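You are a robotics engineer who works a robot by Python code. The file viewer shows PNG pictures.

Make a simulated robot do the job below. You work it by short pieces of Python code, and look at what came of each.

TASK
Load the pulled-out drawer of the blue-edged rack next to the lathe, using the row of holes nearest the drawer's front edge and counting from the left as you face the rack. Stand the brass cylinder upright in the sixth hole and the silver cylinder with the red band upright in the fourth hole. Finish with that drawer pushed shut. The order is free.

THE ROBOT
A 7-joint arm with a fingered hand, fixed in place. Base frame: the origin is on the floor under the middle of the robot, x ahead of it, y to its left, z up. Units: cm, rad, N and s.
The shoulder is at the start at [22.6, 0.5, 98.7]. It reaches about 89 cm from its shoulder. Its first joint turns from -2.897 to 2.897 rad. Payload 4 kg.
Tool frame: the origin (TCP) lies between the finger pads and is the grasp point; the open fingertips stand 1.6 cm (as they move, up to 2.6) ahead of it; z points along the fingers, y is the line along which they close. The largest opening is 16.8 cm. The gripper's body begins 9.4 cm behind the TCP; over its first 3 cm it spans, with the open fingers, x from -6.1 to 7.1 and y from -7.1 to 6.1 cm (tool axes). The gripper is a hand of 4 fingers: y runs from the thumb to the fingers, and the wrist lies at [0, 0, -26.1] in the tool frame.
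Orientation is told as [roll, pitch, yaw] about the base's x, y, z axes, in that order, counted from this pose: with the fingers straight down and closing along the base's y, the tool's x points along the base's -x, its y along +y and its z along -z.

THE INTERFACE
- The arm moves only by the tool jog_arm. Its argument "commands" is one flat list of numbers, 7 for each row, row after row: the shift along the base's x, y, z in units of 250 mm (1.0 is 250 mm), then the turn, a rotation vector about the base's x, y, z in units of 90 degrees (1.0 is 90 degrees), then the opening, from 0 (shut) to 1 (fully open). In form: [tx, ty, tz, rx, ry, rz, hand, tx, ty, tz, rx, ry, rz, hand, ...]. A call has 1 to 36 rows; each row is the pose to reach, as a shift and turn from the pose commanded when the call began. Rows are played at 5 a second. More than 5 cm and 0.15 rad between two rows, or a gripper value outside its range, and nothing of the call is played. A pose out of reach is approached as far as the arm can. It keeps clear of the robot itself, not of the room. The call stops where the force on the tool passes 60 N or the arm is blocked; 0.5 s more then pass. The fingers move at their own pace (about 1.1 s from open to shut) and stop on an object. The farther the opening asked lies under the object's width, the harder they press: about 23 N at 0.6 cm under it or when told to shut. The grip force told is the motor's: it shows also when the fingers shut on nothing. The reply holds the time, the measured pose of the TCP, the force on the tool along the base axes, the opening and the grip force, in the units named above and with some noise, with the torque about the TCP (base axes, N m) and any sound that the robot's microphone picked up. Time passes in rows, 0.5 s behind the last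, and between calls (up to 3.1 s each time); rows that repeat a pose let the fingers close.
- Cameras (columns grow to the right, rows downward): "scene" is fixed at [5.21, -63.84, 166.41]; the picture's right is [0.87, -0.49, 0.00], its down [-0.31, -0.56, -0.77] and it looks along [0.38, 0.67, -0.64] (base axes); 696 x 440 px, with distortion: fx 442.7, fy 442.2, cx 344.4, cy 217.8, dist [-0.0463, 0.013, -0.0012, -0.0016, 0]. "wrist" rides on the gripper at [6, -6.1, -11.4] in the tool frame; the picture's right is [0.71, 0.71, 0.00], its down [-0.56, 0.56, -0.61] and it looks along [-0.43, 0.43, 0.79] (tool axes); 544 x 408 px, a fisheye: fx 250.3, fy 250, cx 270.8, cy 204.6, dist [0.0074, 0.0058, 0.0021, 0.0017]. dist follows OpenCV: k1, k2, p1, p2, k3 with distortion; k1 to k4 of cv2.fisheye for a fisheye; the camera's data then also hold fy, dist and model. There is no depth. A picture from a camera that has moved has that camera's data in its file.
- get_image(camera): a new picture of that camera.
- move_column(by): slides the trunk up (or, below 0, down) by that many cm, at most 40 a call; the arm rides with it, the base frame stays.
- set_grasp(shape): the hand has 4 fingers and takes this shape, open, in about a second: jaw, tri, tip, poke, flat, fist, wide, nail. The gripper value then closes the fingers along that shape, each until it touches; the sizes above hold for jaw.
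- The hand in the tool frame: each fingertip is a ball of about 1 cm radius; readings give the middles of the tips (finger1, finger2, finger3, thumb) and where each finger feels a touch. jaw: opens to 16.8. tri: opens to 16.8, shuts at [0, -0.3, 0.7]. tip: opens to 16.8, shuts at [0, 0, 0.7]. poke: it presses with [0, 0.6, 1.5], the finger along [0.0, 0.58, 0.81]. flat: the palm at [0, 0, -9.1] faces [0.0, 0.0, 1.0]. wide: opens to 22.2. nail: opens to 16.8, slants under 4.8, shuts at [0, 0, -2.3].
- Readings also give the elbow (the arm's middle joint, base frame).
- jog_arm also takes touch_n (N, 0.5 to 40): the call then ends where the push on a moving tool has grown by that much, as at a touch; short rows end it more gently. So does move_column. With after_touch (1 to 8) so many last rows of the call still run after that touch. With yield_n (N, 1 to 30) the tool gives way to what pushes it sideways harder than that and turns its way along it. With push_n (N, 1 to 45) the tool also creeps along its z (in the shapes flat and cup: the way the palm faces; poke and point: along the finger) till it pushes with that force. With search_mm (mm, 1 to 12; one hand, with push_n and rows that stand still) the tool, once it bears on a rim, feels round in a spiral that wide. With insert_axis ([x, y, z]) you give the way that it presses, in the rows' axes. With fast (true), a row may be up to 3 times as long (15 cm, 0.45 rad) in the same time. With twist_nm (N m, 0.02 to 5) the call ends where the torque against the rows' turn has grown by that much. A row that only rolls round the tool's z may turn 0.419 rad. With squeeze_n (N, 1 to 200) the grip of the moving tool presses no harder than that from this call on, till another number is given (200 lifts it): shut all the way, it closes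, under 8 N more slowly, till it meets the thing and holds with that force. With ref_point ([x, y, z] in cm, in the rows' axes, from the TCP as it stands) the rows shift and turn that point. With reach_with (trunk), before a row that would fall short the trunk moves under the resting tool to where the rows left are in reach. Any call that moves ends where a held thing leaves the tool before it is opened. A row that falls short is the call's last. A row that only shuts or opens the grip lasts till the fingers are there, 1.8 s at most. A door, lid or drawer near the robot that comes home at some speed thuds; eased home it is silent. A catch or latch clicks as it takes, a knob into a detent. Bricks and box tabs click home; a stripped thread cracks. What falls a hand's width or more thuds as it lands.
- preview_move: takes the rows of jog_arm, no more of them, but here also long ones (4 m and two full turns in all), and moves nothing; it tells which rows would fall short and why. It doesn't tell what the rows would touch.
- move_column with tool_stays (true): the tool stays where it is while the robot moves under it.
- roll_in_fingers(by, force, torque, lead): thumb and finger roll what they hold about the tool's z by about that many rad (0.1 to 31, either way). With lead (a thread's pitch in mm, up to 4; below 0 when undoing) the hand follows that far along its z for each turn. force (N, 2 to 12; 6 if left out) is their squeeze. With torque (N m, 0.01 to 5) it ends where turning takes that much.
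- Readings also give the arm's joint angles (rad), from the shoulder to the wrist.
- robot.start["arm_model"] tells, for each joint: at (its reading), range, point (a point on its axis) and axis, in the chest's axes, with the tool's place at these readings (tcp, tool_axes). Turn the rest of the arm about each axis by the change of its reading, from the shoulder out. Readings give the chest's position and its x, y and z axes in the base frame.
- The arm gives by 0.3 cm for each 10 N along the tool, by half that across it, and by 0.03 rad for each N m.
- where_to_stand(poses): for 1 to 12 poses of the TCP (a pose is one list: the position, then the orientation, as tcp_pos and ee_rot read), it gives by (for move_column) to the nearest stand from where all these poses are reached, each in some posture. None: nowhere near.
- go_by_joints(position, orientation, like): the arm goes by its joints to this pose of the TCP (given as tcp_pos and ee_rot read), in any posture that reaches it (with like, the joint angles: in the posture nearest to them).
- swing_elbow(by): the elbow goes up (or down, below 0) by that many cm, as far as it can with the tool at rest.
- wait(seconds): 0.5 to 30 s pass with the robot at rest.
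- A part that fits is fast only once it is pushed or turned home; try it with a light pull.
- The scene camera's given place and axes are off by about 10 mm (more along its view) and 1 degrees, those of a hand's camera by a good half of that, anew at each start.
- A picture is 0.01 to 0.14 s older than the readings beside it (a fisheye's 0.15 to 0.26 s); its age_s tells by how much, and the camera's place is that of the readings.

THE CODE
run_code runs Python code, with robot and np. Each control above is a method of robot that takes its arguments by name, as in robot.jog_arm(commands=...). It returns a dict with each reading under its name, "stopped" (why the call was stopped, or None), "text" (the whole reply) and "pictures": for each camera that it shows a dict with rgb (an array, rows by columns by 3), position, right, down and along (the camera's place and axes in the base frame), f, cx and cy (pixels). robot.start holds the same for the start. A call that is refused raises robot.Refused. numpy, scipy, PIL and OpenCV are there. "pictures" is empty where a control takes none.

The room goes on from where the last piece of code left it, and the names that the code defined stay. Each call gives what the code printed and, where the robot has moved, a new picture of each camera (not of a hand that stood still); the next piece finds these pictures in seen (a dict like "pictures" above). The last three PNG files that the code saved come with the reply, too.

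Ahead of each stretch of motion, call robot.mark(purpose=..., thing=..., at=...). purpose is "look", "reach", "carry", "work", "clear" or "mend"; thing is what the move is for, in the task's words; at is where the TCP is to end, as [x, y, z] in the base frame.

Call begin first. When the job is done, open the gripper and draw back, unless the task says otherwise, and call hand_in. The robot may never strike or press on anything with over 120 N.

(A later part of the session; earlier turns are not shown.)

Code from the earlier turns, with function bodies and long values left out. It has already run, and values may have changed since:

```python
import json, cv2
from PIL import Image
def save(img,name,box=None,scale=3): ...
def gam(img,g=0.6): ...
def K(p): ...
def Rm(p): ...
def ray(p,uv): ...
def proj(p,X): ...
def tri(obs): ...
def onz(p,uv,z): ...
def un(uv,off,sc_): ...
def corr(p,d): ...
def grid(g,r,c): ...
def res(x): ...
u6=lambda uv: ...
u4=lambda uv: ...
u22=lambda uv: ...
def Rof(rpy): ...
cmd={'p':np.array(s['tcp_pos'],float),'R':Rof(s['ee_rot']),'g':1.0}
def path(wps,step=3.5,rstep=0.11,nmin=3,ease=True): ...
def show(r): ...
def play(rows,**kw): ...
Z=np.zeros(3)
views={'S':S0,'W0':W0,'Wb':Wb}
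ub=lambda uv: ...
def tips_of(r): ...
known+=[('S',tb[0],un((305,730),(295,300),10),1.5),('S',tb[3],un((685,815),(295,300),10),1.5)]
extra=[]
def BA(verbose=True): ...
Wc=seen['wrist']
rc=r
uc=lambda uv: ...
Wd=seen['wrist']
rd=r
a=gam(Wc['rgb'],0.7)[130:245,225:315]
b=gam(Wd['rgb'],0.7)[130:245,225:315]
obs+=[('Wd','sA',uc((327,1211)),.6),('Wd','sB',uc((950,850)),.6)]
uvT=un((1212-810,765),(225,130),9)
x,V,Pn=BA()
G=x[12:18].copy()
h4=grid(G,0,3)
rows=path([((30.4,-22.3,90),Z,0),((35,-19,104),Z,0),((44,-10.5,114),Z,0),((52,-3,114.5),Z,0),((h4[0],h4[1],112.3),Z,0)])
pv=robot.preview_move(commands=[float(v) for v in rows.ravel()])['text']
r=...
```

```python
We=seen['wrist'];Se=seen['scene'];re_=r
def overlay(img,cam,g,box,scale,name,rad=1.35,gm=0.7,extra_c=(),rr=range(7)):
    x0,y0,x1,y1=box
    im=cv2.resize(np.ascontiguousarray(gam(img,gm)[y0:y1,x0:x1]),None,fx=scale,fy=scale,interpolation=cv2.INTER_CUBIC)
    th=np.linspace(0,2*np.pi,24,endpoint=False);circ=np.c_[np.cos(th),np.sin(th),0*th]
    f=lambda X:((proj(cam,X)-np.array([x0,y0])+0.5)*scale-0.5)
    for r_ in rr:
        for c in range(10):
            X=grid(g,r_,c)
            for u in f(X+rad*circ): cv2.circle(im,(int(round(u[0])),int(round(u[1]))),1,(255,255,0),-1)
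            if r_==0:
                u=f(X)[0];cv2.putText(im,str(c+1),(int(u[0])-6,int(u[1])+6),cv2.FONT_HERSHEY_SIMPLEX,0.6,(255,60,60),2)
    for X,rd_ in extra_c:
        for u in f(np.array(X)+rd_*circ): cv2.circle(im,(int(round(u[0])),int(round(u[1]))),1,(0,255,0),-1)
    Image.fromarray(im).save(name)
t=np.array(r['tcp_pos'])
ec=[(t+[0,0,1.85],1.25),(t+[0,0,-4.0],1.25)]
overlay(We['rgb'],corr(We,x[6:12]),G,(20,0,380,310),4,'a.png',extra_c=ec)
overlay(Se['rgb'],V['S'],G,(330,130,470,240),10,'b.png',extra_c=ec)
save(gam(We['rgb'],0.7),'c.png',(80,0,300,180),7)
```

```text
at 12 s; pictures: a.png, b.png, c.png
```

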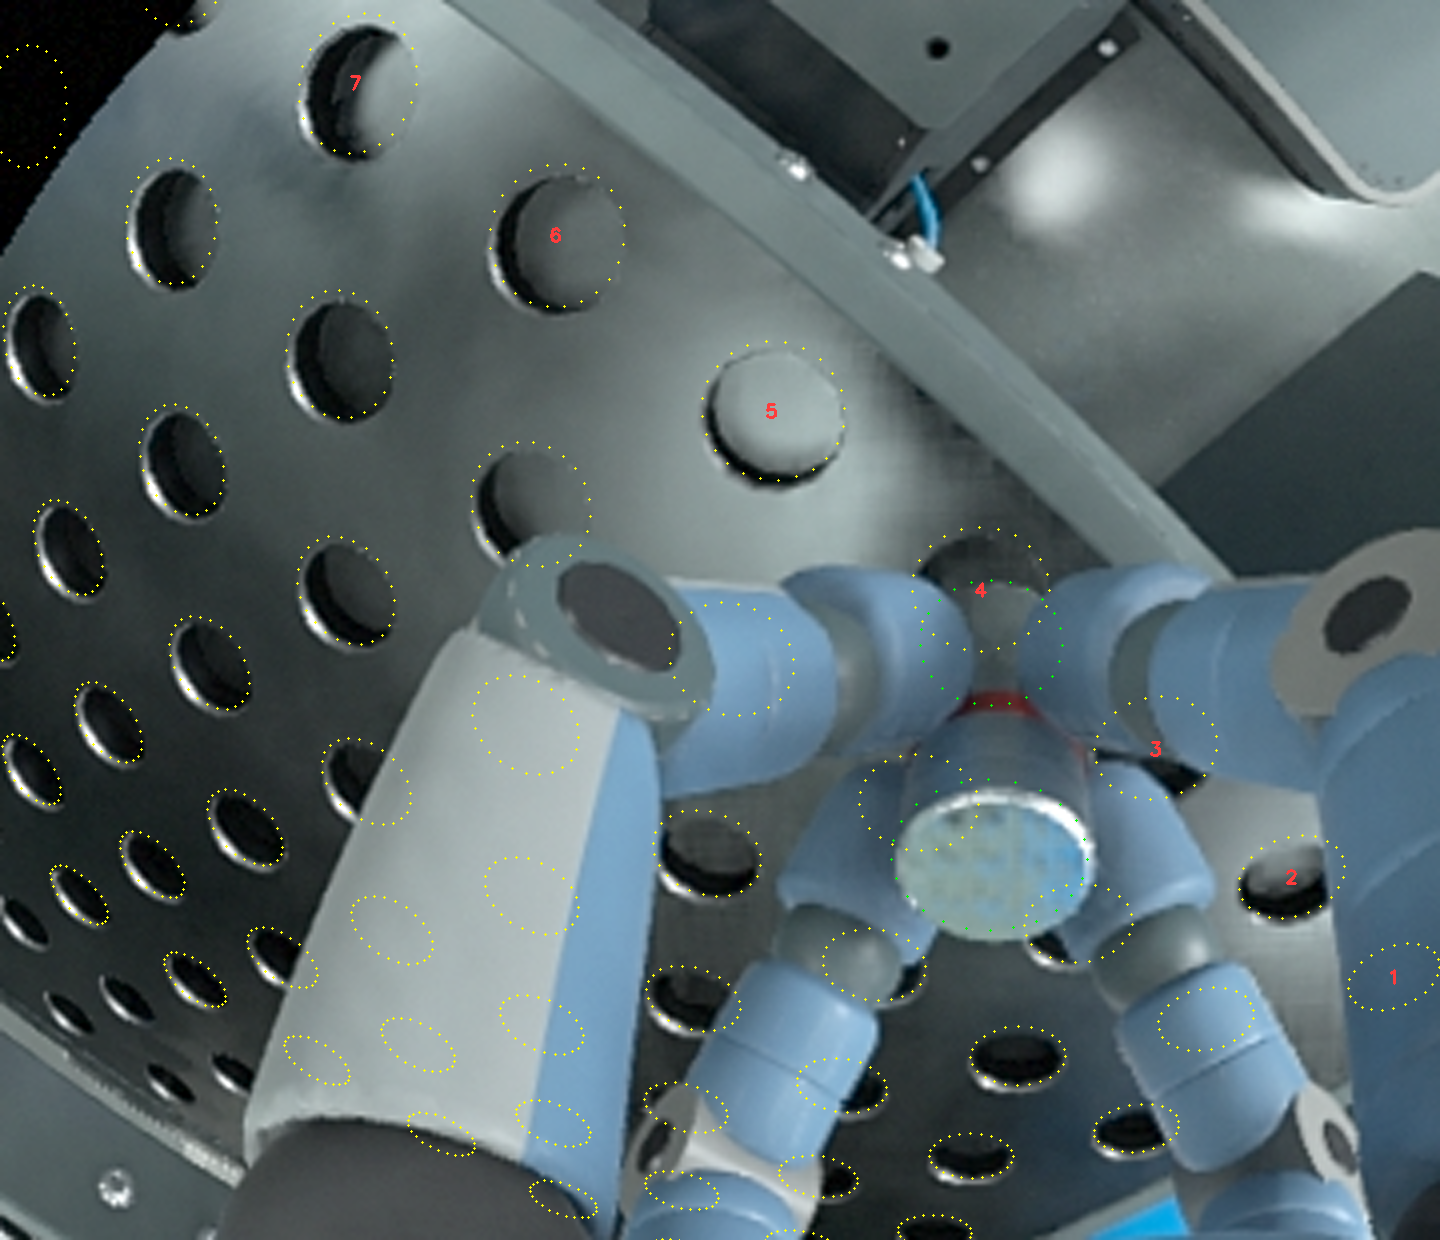

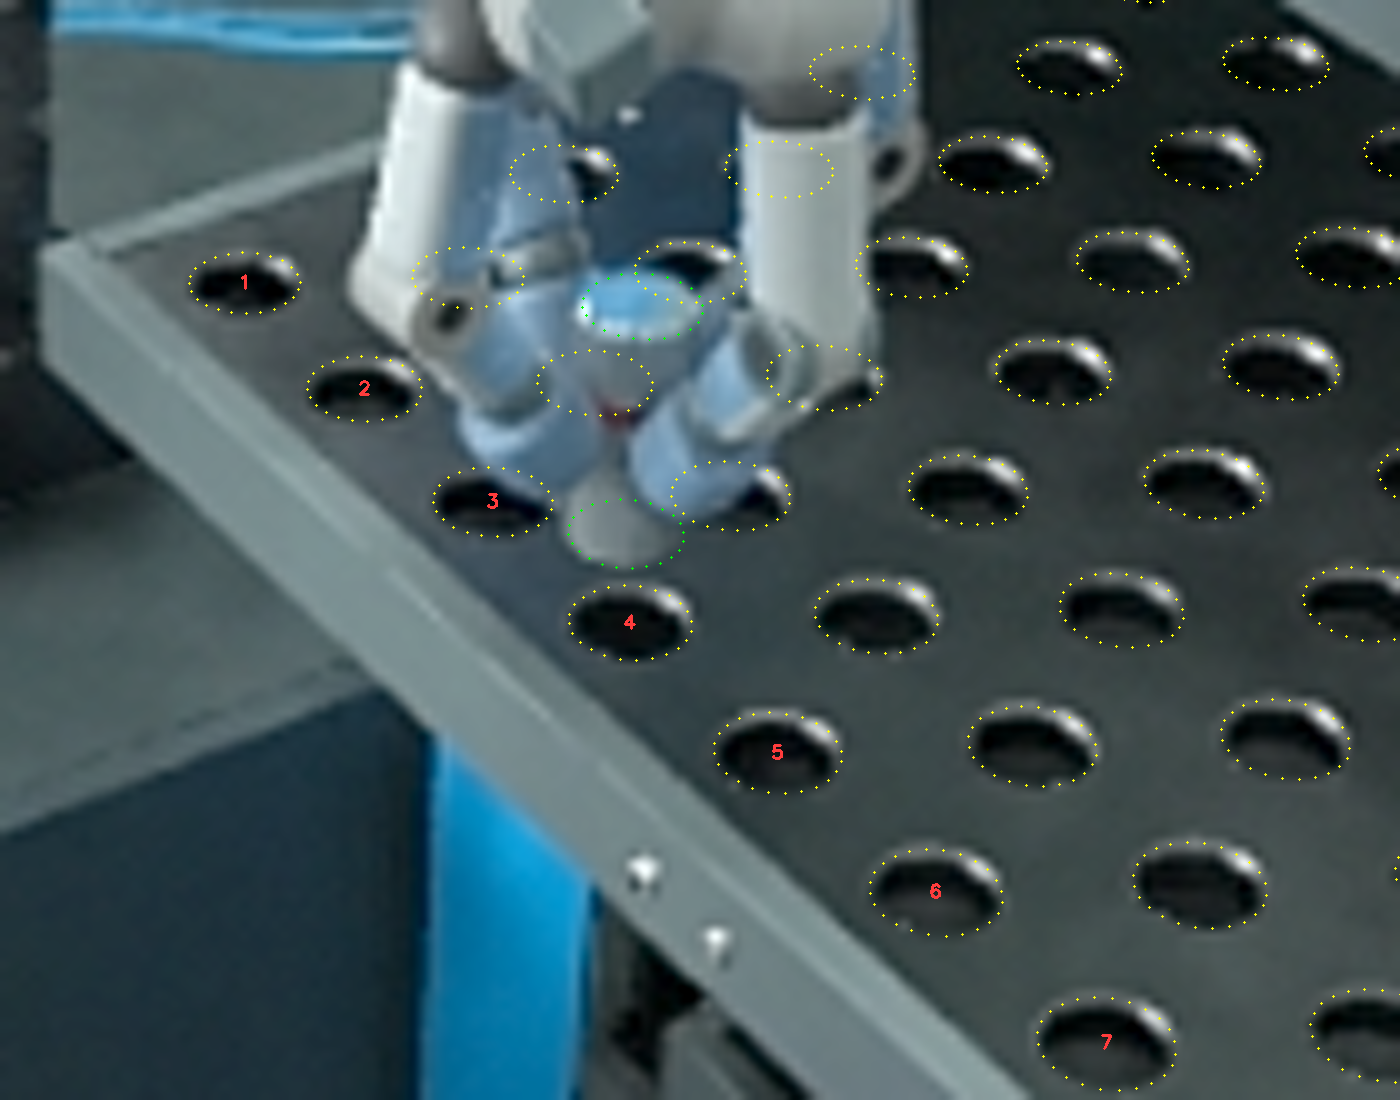

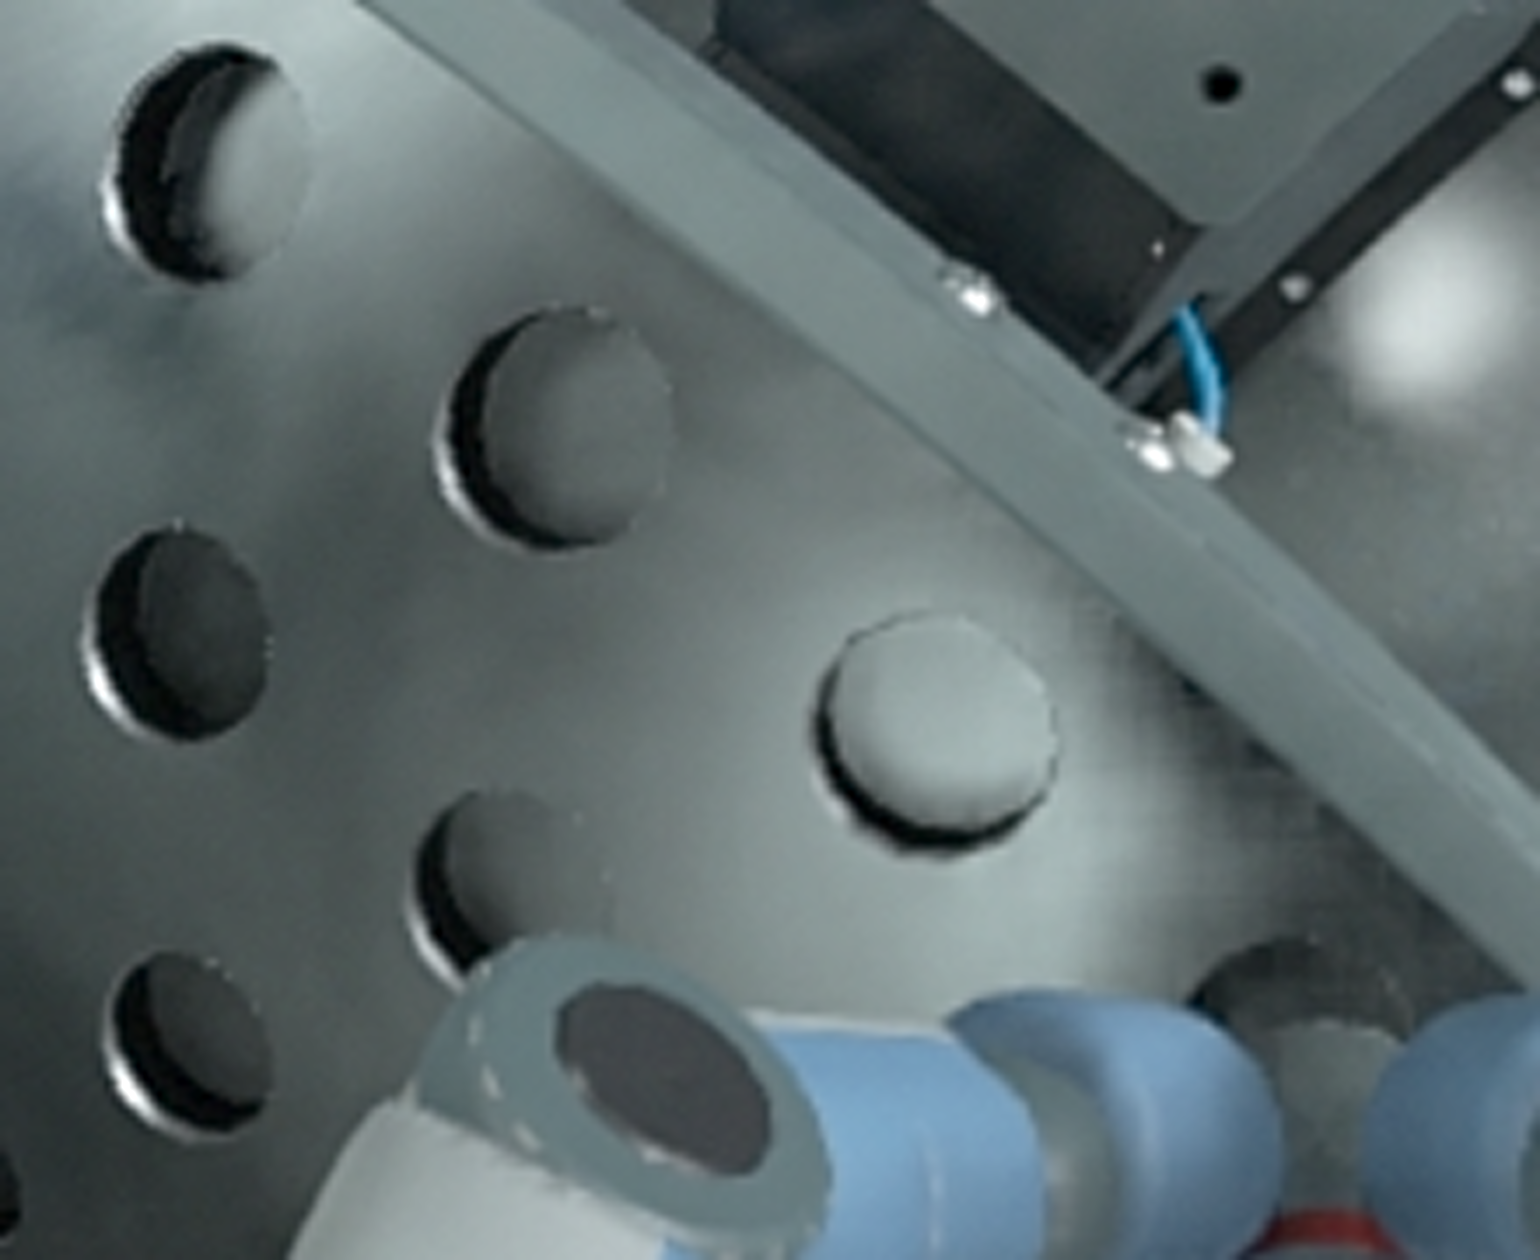

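```python
views['We']=We
keys=[(r_,c) for r_ in range(8) for c in range(10)]
def addgrid(vn,uvs,sg=0.5):
    cam=corr(views[vn],x[6:12]);pp=proj(cam,[grid(G,*k) for k in keys])
    for uv in uvs:
        d=np.linalg.norm(pp-uv,axis=1);i=d.argmin();print(keys[i],uv-pp[i],end='; ')
        if d[i]<5: obs.append((vn,('g',)+keys[i],uv,sg))
    print()
addgrid('We',un([(208,164),(555,429),(936,736),(178,635),(190,1047)],(80,0),7),0.35)
addgrid('We',un([(172,229),(42,347),(184,466),(70,552),(211,667),(110,725),(245,830),(710,857),(1017,1061),(970,1159),(153,867),(80,896)],(20,0),4),0.6)
obs+=[('We','sA',un((1221,85),(80,0),7),.4),('We','upscr',un((115,1188),(20,0),4),.6)]
uvT2=un((995,864),(20,0),4)
known.append(('S',np.array(re_['tcp_pos'])+[0,0,1.85],un((639,306),(330,130),10),0.6))
extra.append(lambda g,Pn,V:(proj(V['We'],np.array(re_['tcp_pos'])+[0,0,Pn['silT'][2]-rd['tcp_pos'][2]])[0]-uvT2)/1.5)
x,V,Pn=BA();G=x[12:18].copy()
print('cam pos We',V['We']['position']-corr(We,x[6:12])['position'])
print('cmd',cmd['p'],'meas',re_['tcp_pos'])
print('bottom near edge',onz(V['We'],un((1330,1018),(80,0),7),re_['tcp_pos'][2]-4.0)[0]+np.array([1,1,0])*1.22/np.sqrt(2))
```

```text
(0, 6) [0.78 2.55]; (0, 5) [0.47 2.27]; (0, 4) [0.67 2.21]; (1, 5) [0.99 1.95]; (2, 5) [0.99 1.73]; 
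(1, 6) [0.66 1.93]; (2, 7) [1.08 1.47]; (2, 6) [0.97 1.39]; (3, 6) [0.73 1.  ]; (3, 5) [0.71 0.88]; (4, 6) [0.7  0.66]; (4, 5) [0.22 0.53]; (2, 3) [0.97 0.71]; (2, 1) [-0.15  1.07]; (3, 0) [-0.22  0.68]; (5, 5) [0.47 0.52]; (6, 6) [0.39 0.24]; 
cost 138.11871911373333 346 max 22.695539355732848
scene [ 0.21 -0.13  2.1 ] [-1.02  0.64  1.4 ] wrist [0.01 0.41 0.1 ] [ 0.19  0.37 -0.01] [0.06 0.11 0.17]
grid [ 54.55  15.02 105.83   0.     5.35   4.75] 0.08541573665333849 [0.11 0.11 0.14 0.   0.01 0.01]
brT [ 40.25 -27.12  84.58] [0.1  0.09 0.15]
cable [70.66 33.71 47.48] [0.37 0.4  0.56]
sA [ 46.51 -12.04  78.69] [0.12 0.11 0.16]
sB [ 31.42 -12.12  78.7 ] [0.1  0.12 0.17]
sC [ 31.45 -26.17  78.69] [0.1  0.1  0.17]
sD [ 46.52 -26.12  78.69] [0.12 0.13 0.17]
scr1 [ 50.93  -6.74 104.43] [0.13 0.13 0.19]
scr2 [ 50.9   -9.37 104.4 ] [0.13 0.13 0.19]
silT [ 30.   -22.6   84.58] [0.07 0.07 0.15]
upscr [ 74.47  -8.23 115.86] [1.62 0.53 0.48]
holes [ 54.58  -1.02 105.83] [ 54.59 -11.72 105.83]
cam pos We [-0.04 -0.05  0.03]
cmd [ 54.5   -1.04 112.3 ] meas [54.3, -0.92, 112.31]
bottom near edge [ 54.12  -0.91 108.31]
at 12 s; pictures: none, as the robot has not moved
```

```python
obs=[o if not(o[0]=='We' and o[1]=='upscr') else ('We','upscr2',o[2],o[3]) for o in obs]
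obs.append(('S','upscr2',u4((685,170)),0.6))
x,V,Pn=BA();G=x[12:18].copy()
print('cam pos We',V['We']['position']-corr(We,x[6:12])['position'])
print('top',onz(V['We'],uvT2,re_['tcp_pos'][2]+Pn['silT'][2]-rd['tcp_pos'][2])[0])
print('bottom',onz(V['We'],un((1330,1018),(80,0),7),re_['tcp_pos'][2]+Pn['sA'][2]-rd['tcp_pos'][2]+0.08)[0]+np.array([1,1,0])*1.25/np.sqrt(2))
t=np.array(re_['tcp_pos'])
overlay(We['rgb'],V['We'],G,(130,20,330,250),7,'a.png',rad=1.33,extra_c=[(t+[0,0,1.82],1.25),(t+[0,0,-4.0],1.25)])
```

```text
cost 33.82962833068885 348 max 2.013642887621905
scene [ 0.22 -0.14  2.11] [-1.02  0.62  1.38] wrist [0.01 0.41 0.1 ] [ 0.19  0.39 -0.  ] [0.06 0.11 0.17]
grid [ 54.54  15.03 105.84   0.     5.35   4.75] 0.10778169506047067 [0.11 0.11 0.14 0.   0.01 0.01]
brT [ 40.25 -27.11  84.58] [0.1  0.09 0.15]
cable [70.6  33.69 47.53] [0.36 0.4  0.56]
sA [ 46.51 -12.03  78.68] [0.12 0.11 0.16]
sB [ 31.42 -12.11  78.7 ] [0.1  0.12 0.17]
sC [ 31.46 -26.17  78.68] [0.1  0.1  0.17]
sD [ 46.53 -26.11  78.68] [0.12 0.13 0.17]
scr1 [ 50.93  -6.73 104.43] [0.13 0.13 0.19]
scr2 [ 50.9   -9.36 104.4 ] [0.13 0.13 0.19]
silT [ 30.   -22.59  84.58] [0.07 0.07 0.15]
upscr [ 73.01  -6.7  116.79] [0.18 0.14 0.17]
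upscr2 [ 73.05  -9.35 116.83] [0.21 0.12 0.16]
holes [ 54.57  -1.02 105.84] [ 54.59 -11.71 105.84]
cam pos We [-0.04 -0.06  0.02]
top [ 54.27  -0.88 114.13]
bottom [ 54.14  -0.9  108.31]
at 12 s; pictures: a.png
```

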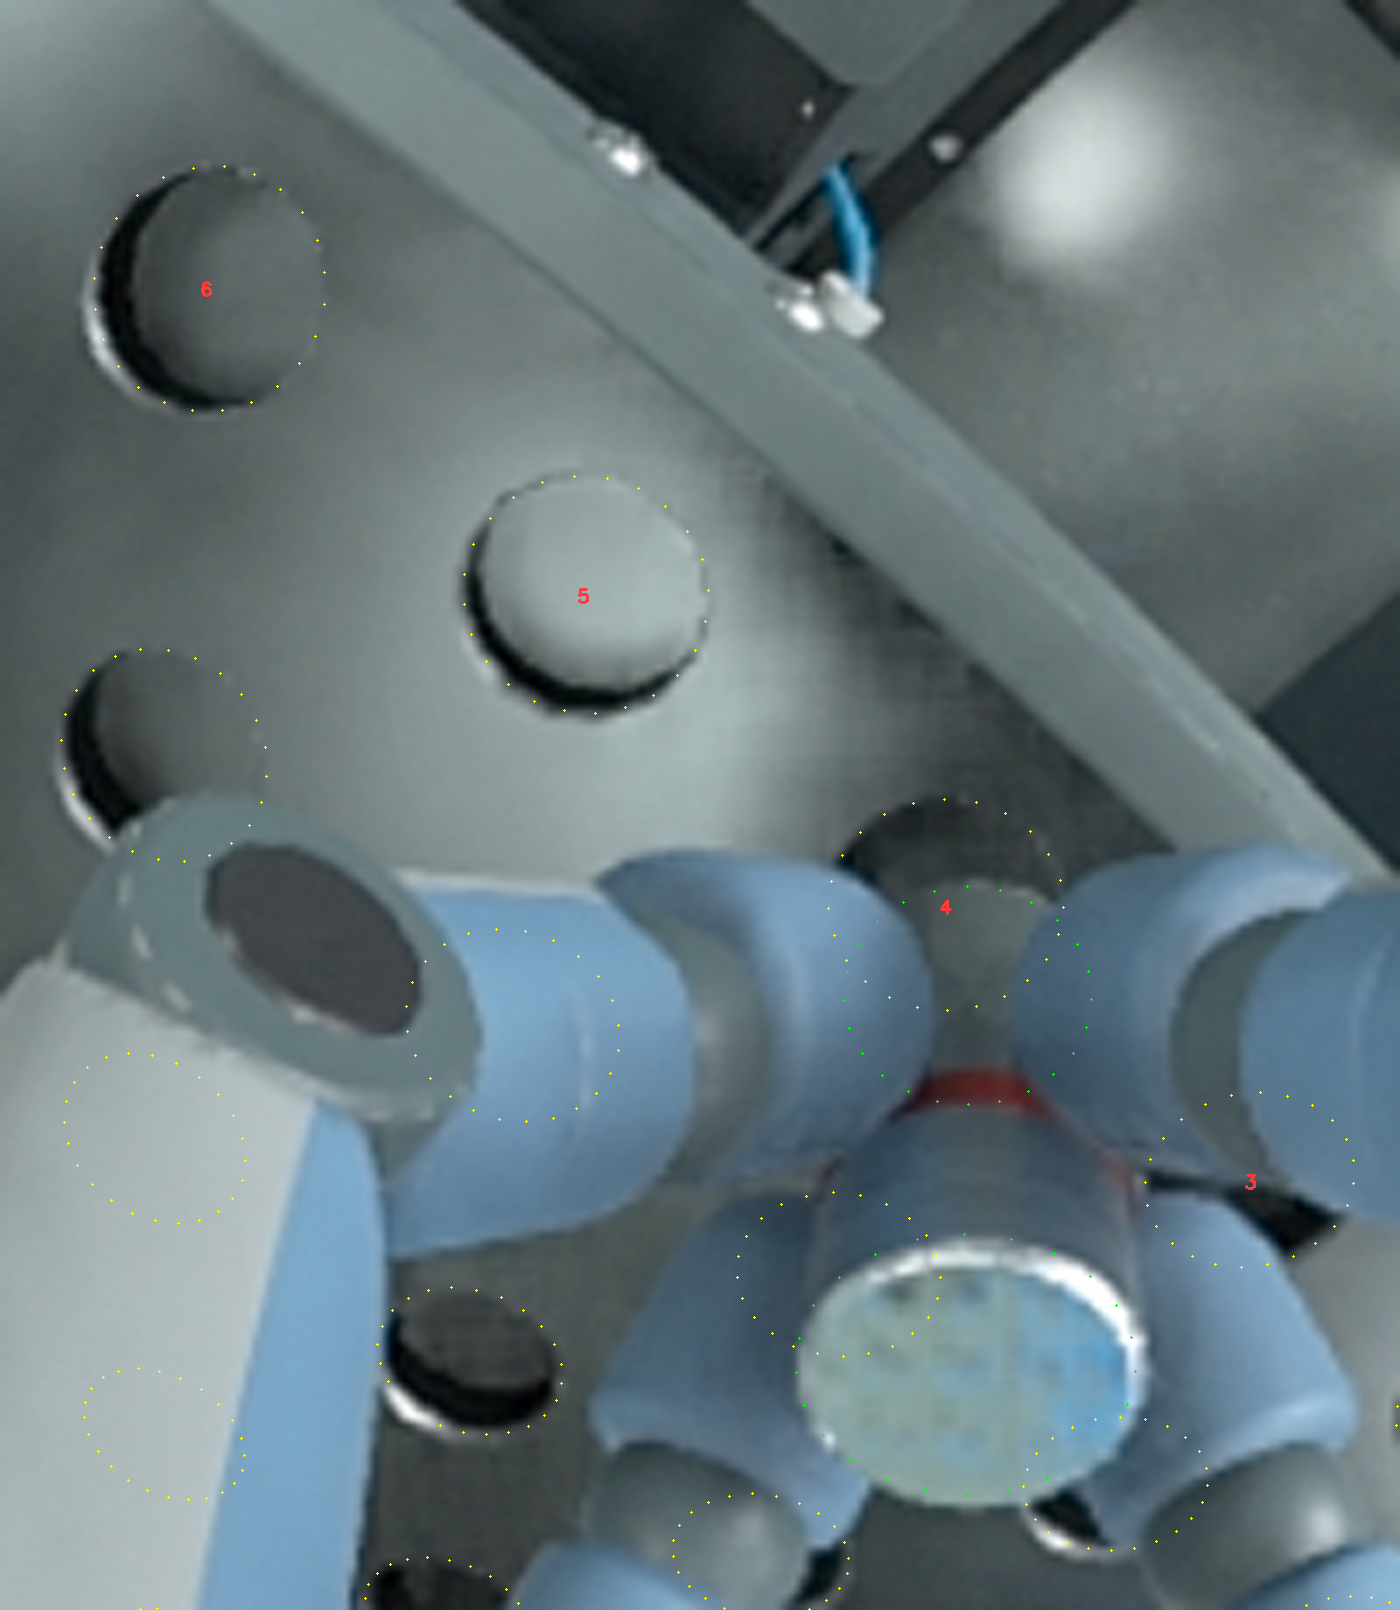

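```python
def rows_rel(ds,g): return np.array([[d[0]/25,d[1]/25,d[2]/25,0,0,0,g] for d in ds])
dx,dy=0.36,-0.14
ds=[(dx*.6,dy*.6,-0.5),(dx,dy,-1.0),(dx,dy,-1.5),(dx,dy,-1.9)]+[(dx,dy,-1.9-0.25*i) for i in range(1,11)]
p_before=cmd['p'].copy()
r=play(rows_rel(ds,0),touch_n=5)
print(r['stopped'])
```

```text
time_s: 14.2
tcp_pos: [54.62, -1.12, 109.73]
ee_rot: [0.0, -0.003, 0.0]
contact_force: [-1.0, 0.4, 1.0]
torque: [-0.02, -0.01, -0.01]
gripper_width: 2.1
grip_force: 19.8
shape: jaw
fingertips: [[1.78, 0.03, 0.67], [-0.06, 1.93, 0.59], [-1.92, 0.02, 0.61], [0.02, -1.75, 0.56]]
touch: [[1.26, 0.03, 0.62], [0.03, 1.28, 0.61], [-1.29, 0.06, 0.58], [-0.06, -1.19, 0.55]]
joint angles: [0.822, -1.108, 0.274, 1.251, -0.003, 1.614, -1.279]
elbow: [27.43, -9.11, 130.96]
joints allow a turn about the tool's z of: [5.585, -2.443]
trunk travel left (down, up): [-55.2, 3.8]
chest position: [-0.02, 0.01, 106.86]
chest axes: [[1.0, 0.0, 0.0001], [0.0, 1.0, 0.0], [-0.0001, 0.0, 1.0]]
stopped in row 9: the force on the tool changed by as much as was asked; the commanded pose now lies on the row's line, as far along as the tool got
stopped in row 9: the force on the tool changed by as much as was asked; the commanded pose now lies on the row's line, as far along as the tool got
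at 14 s; pictures: scene, wrist
```

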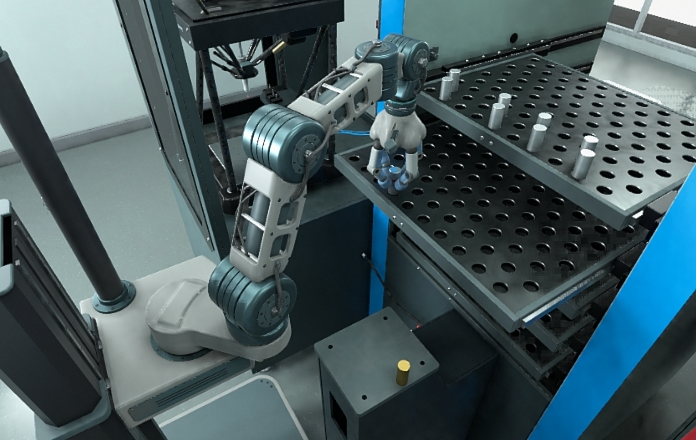

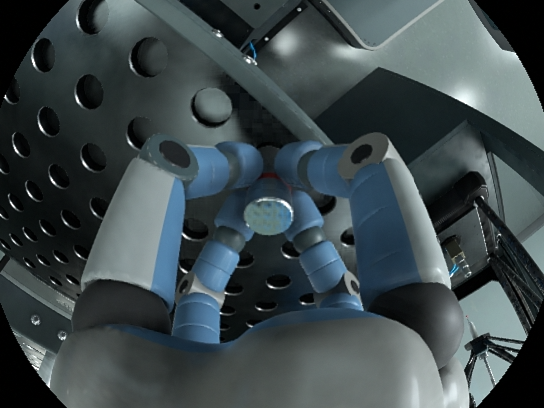

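```python
Wf=seen['wrist'];Sf=seen['scene'];rf=r
t=np.array(rf['tcp_pos'])
overlay(Wf['rgb'],corr(Wf,x[6:12]),G,(110,20,330,250),7,'a.png',rad=1.33,gm=0.55,extra_c=[(t+[0,0,1.82],1.25),(t+[0,0,-4.0],1.25)])
overlay(Sf['rgb'],V['S'],G,(360,160,430,220),18,'b.png',rad=1.33,extra_c=[(t+[0,0,1.82],1.25),(t+[0,0,-4.0],1.25)])
save(gam(Wf['rgb'],0.5),'c.png',(235,120,305,245),11)
```

```text
at 14 s; pictures: a.png, b.png, c.png
```

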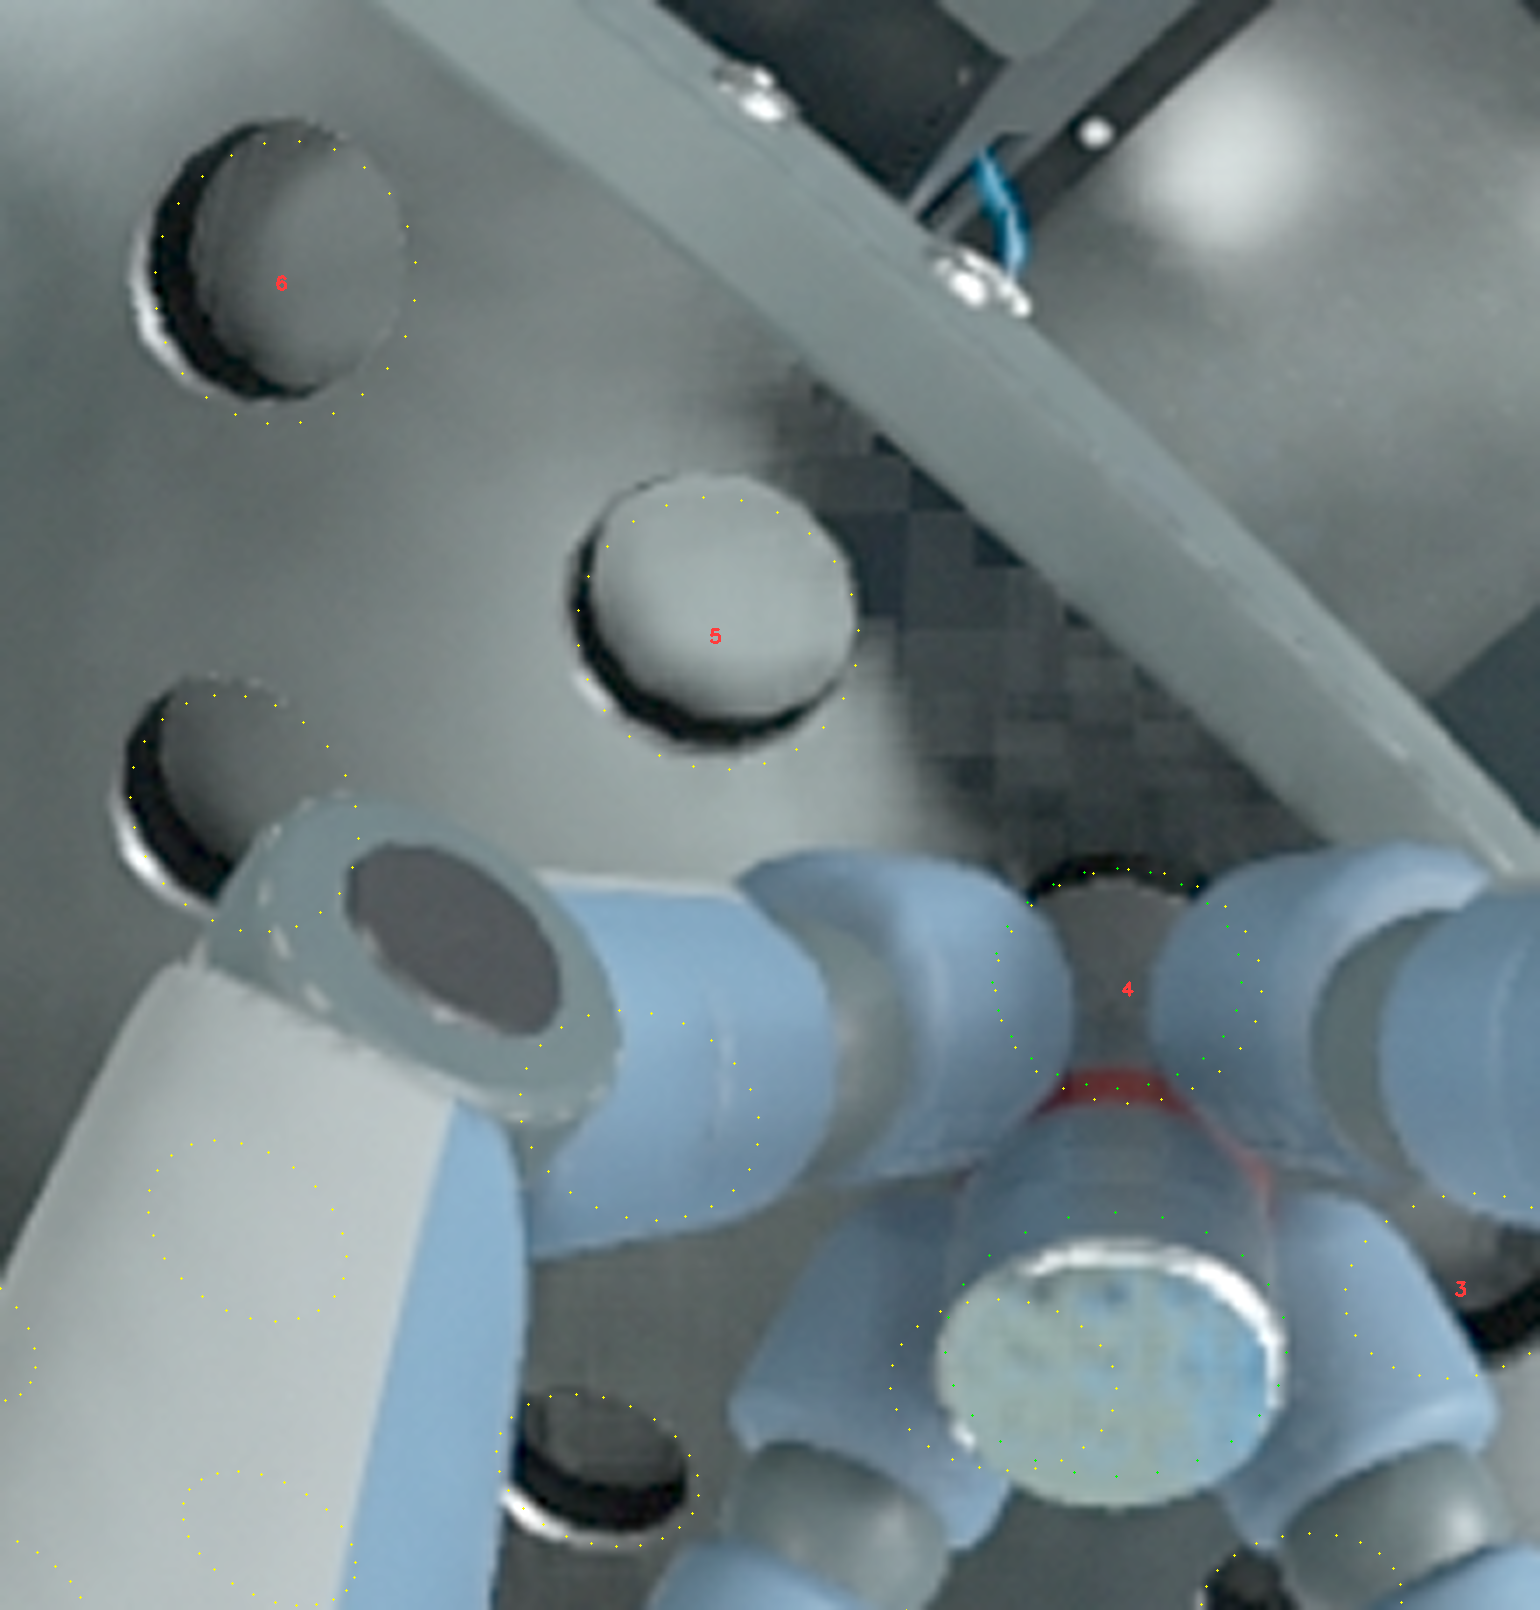

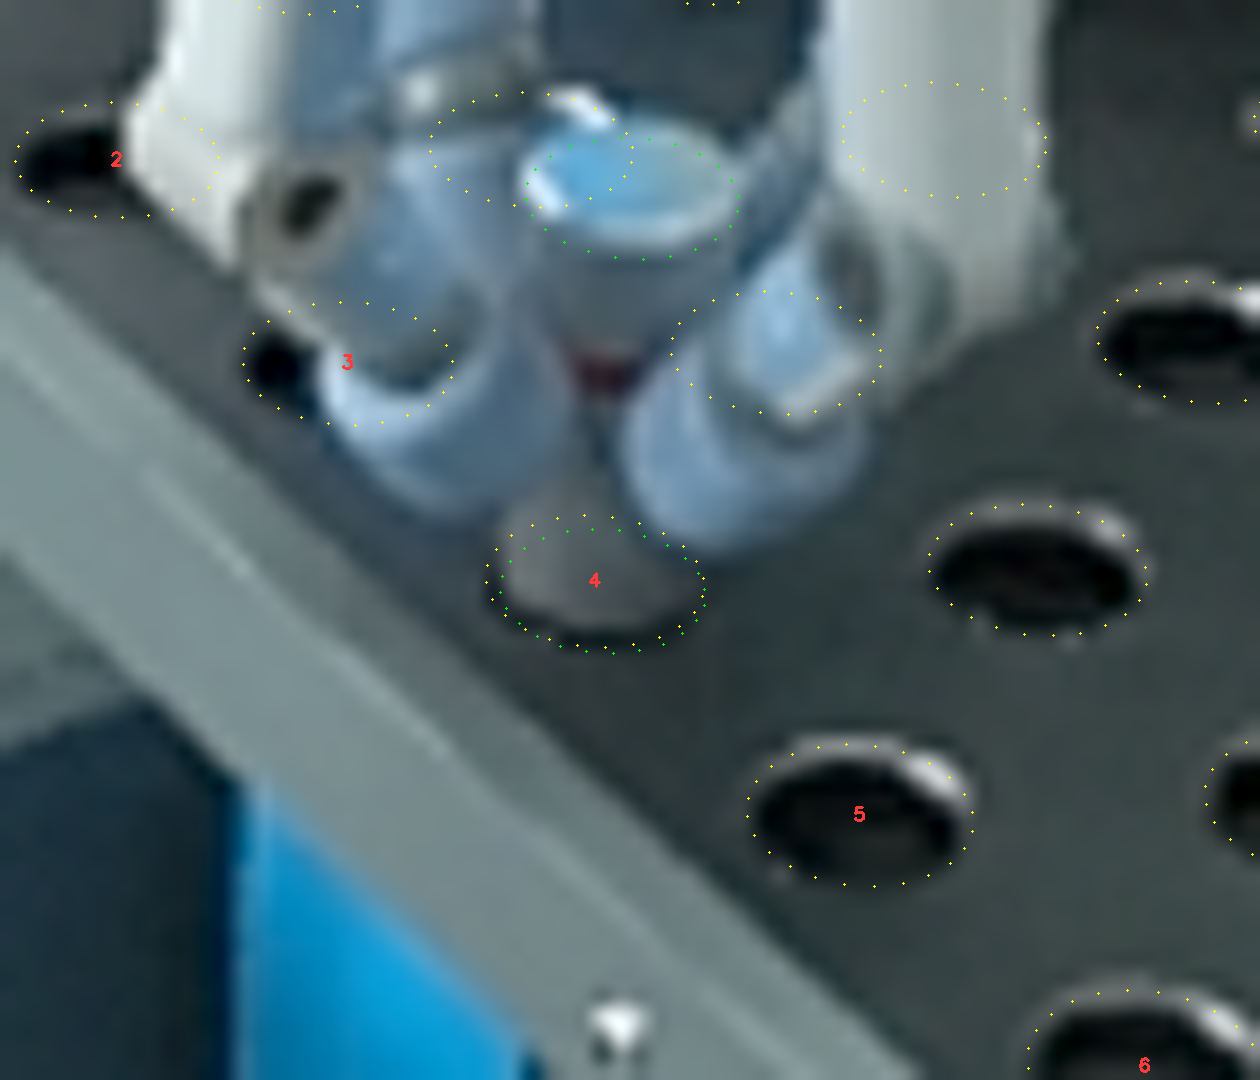

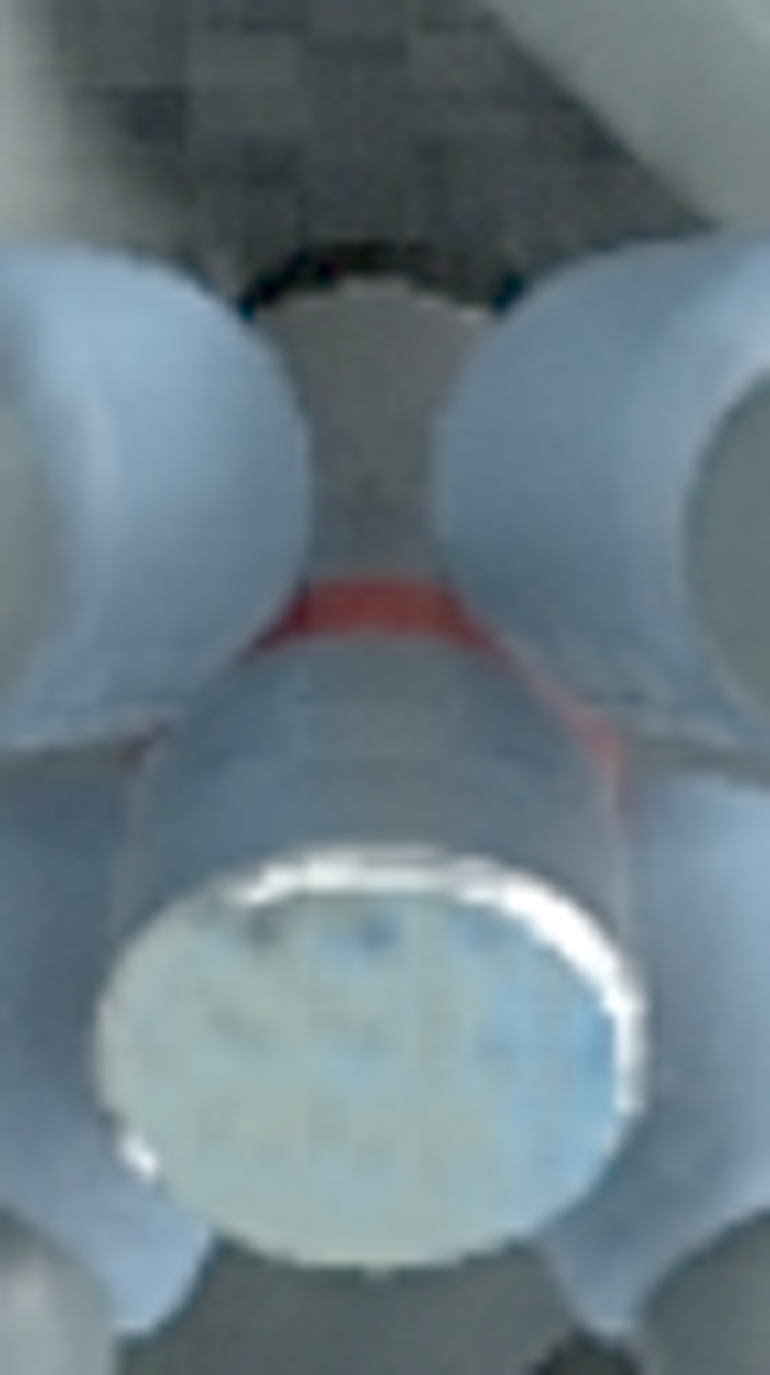

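```python
cmd['p']=np.array([p_before[0]+dx,p_before[1]+dy,109.73])
ex,ey=-0.10,-0.12
ds=[(ex,ey,0.03)]+[(ex,ey,-0.2*i) for i in range(1,11)]
p_before=cmd['p'].copy()
r=play(rows_rel(ds,0),touch_n=7)
```

```text
time_s: 16.7
tcp_pos: [54.65, -1.2, 108.69]
ee_rot: [0.0, -0.001, 0.002]
contact_force: [-1.6, 1.8, 1.4]
torque: [0.04, 0.04, 0.02]
gripper_width: 2.14
grip_force: 19.6
shape: jaw
fingertips: [[1.78, 0.03, 0.67], [-0.06, 1.93, 0.59], [-1.92, 0.02, 0.61], [0.02, -1.75, 0.56]]
touch: [[1.21, 0.01, 0.53], [0.05, 1.31, 0.6], [-1.33, 0.1, 0.61], [0.01, -1.2, 0.58]]
joint angles: [0.838, -1.122, 0.274, 1.295, -0.007, 1.573, -1.278]
elbow: [27.31, -9.63, 130.83]
joints allow a turn about the tool's z of: [5.585, -2.793]
trunk travel left (down, up): [-55.2, 3.8]
chest position: [-0.03, 0.03, 106.86]
chest axes: [[1.0, 0.0, 0.0002], [0.0, 1.0, -0.0002], [-0.0002, 0.0002, 1.0]]
stopped in row 10: the force on the tool changed by as much as was asked; the commanded pose now lies on the row's line, as far along as the tool got
at 17 s; pictures: scene, wrist
```

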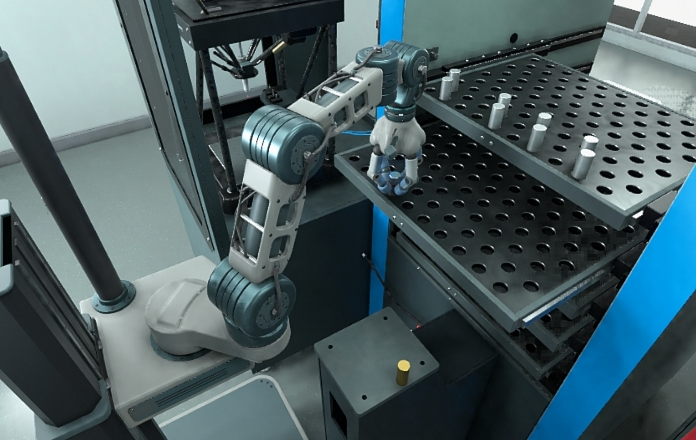

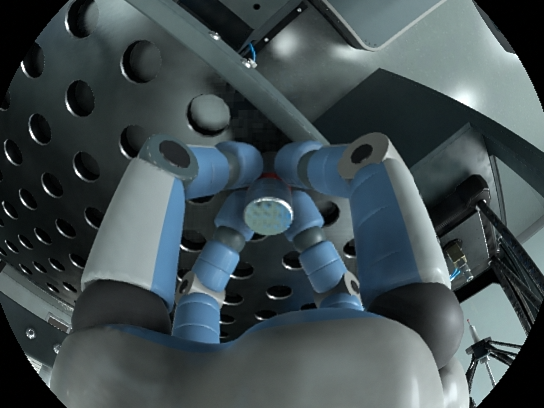

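```python
rg=r;Wg=seen['wrist']
cmd['p']=np.array([p_before[0]+ex,p_before[1]+ey,108.69])
robot.mark(purpose="clear",thing="silver cylinder with the red band",at=[54.6,-1.2,114.2])
rows=np.vstack([rows_rel([(0,0,0)],0.3),rows_rel([(0,0,0.7),(0,0,2.2),(0,0,4.2),(-0.3,-0.3,5.5)],0.33)])
r=play(rows)
save(gam(seen['scene']['rgb'],0.7),'a.png',(330,130,470,240),10)
save(gam(seen['wrist']['rgb'],0.7),'b.png',(130,20,380,280),5)
```

```text
time_s: 19.0
tcp_pos: [54.37, -1.49, 114.3]
ee_rot: [0.0, -0.003, 0.002]
contact_force: [0.5, 0.0, -0.9]
torque: [0.01, 0.0, 0.03]
gripper_width: 5.62
grip_force: 0.1
shape: jaw
fingertips: [[3.66, 0.01, 0.72], [0.06, 3.65, 0.71], [-3.72, 0.02, 0.61], [0.03, -3.75, 0.71]]
joint angles: [0.616, -0.845, 0.178, 1.223, 0.002, 1.738, -1.342]
elbow: [27.49, -7.64, 132.12]
joints allow a turn about the tool's z of: [4.712, -1.745]
trunk travel left (down, up): [-55.2, 3.8]
chest position: [-0.01, -0.0, 106.91]
chest axes: [[1.0, 0.0, -0.0001], [0.0, 1.0, 0.0001], [0.0001, -0.0001, 1.0]]
at 19 s; pictures: scene, wrist, a.png, b.png
```

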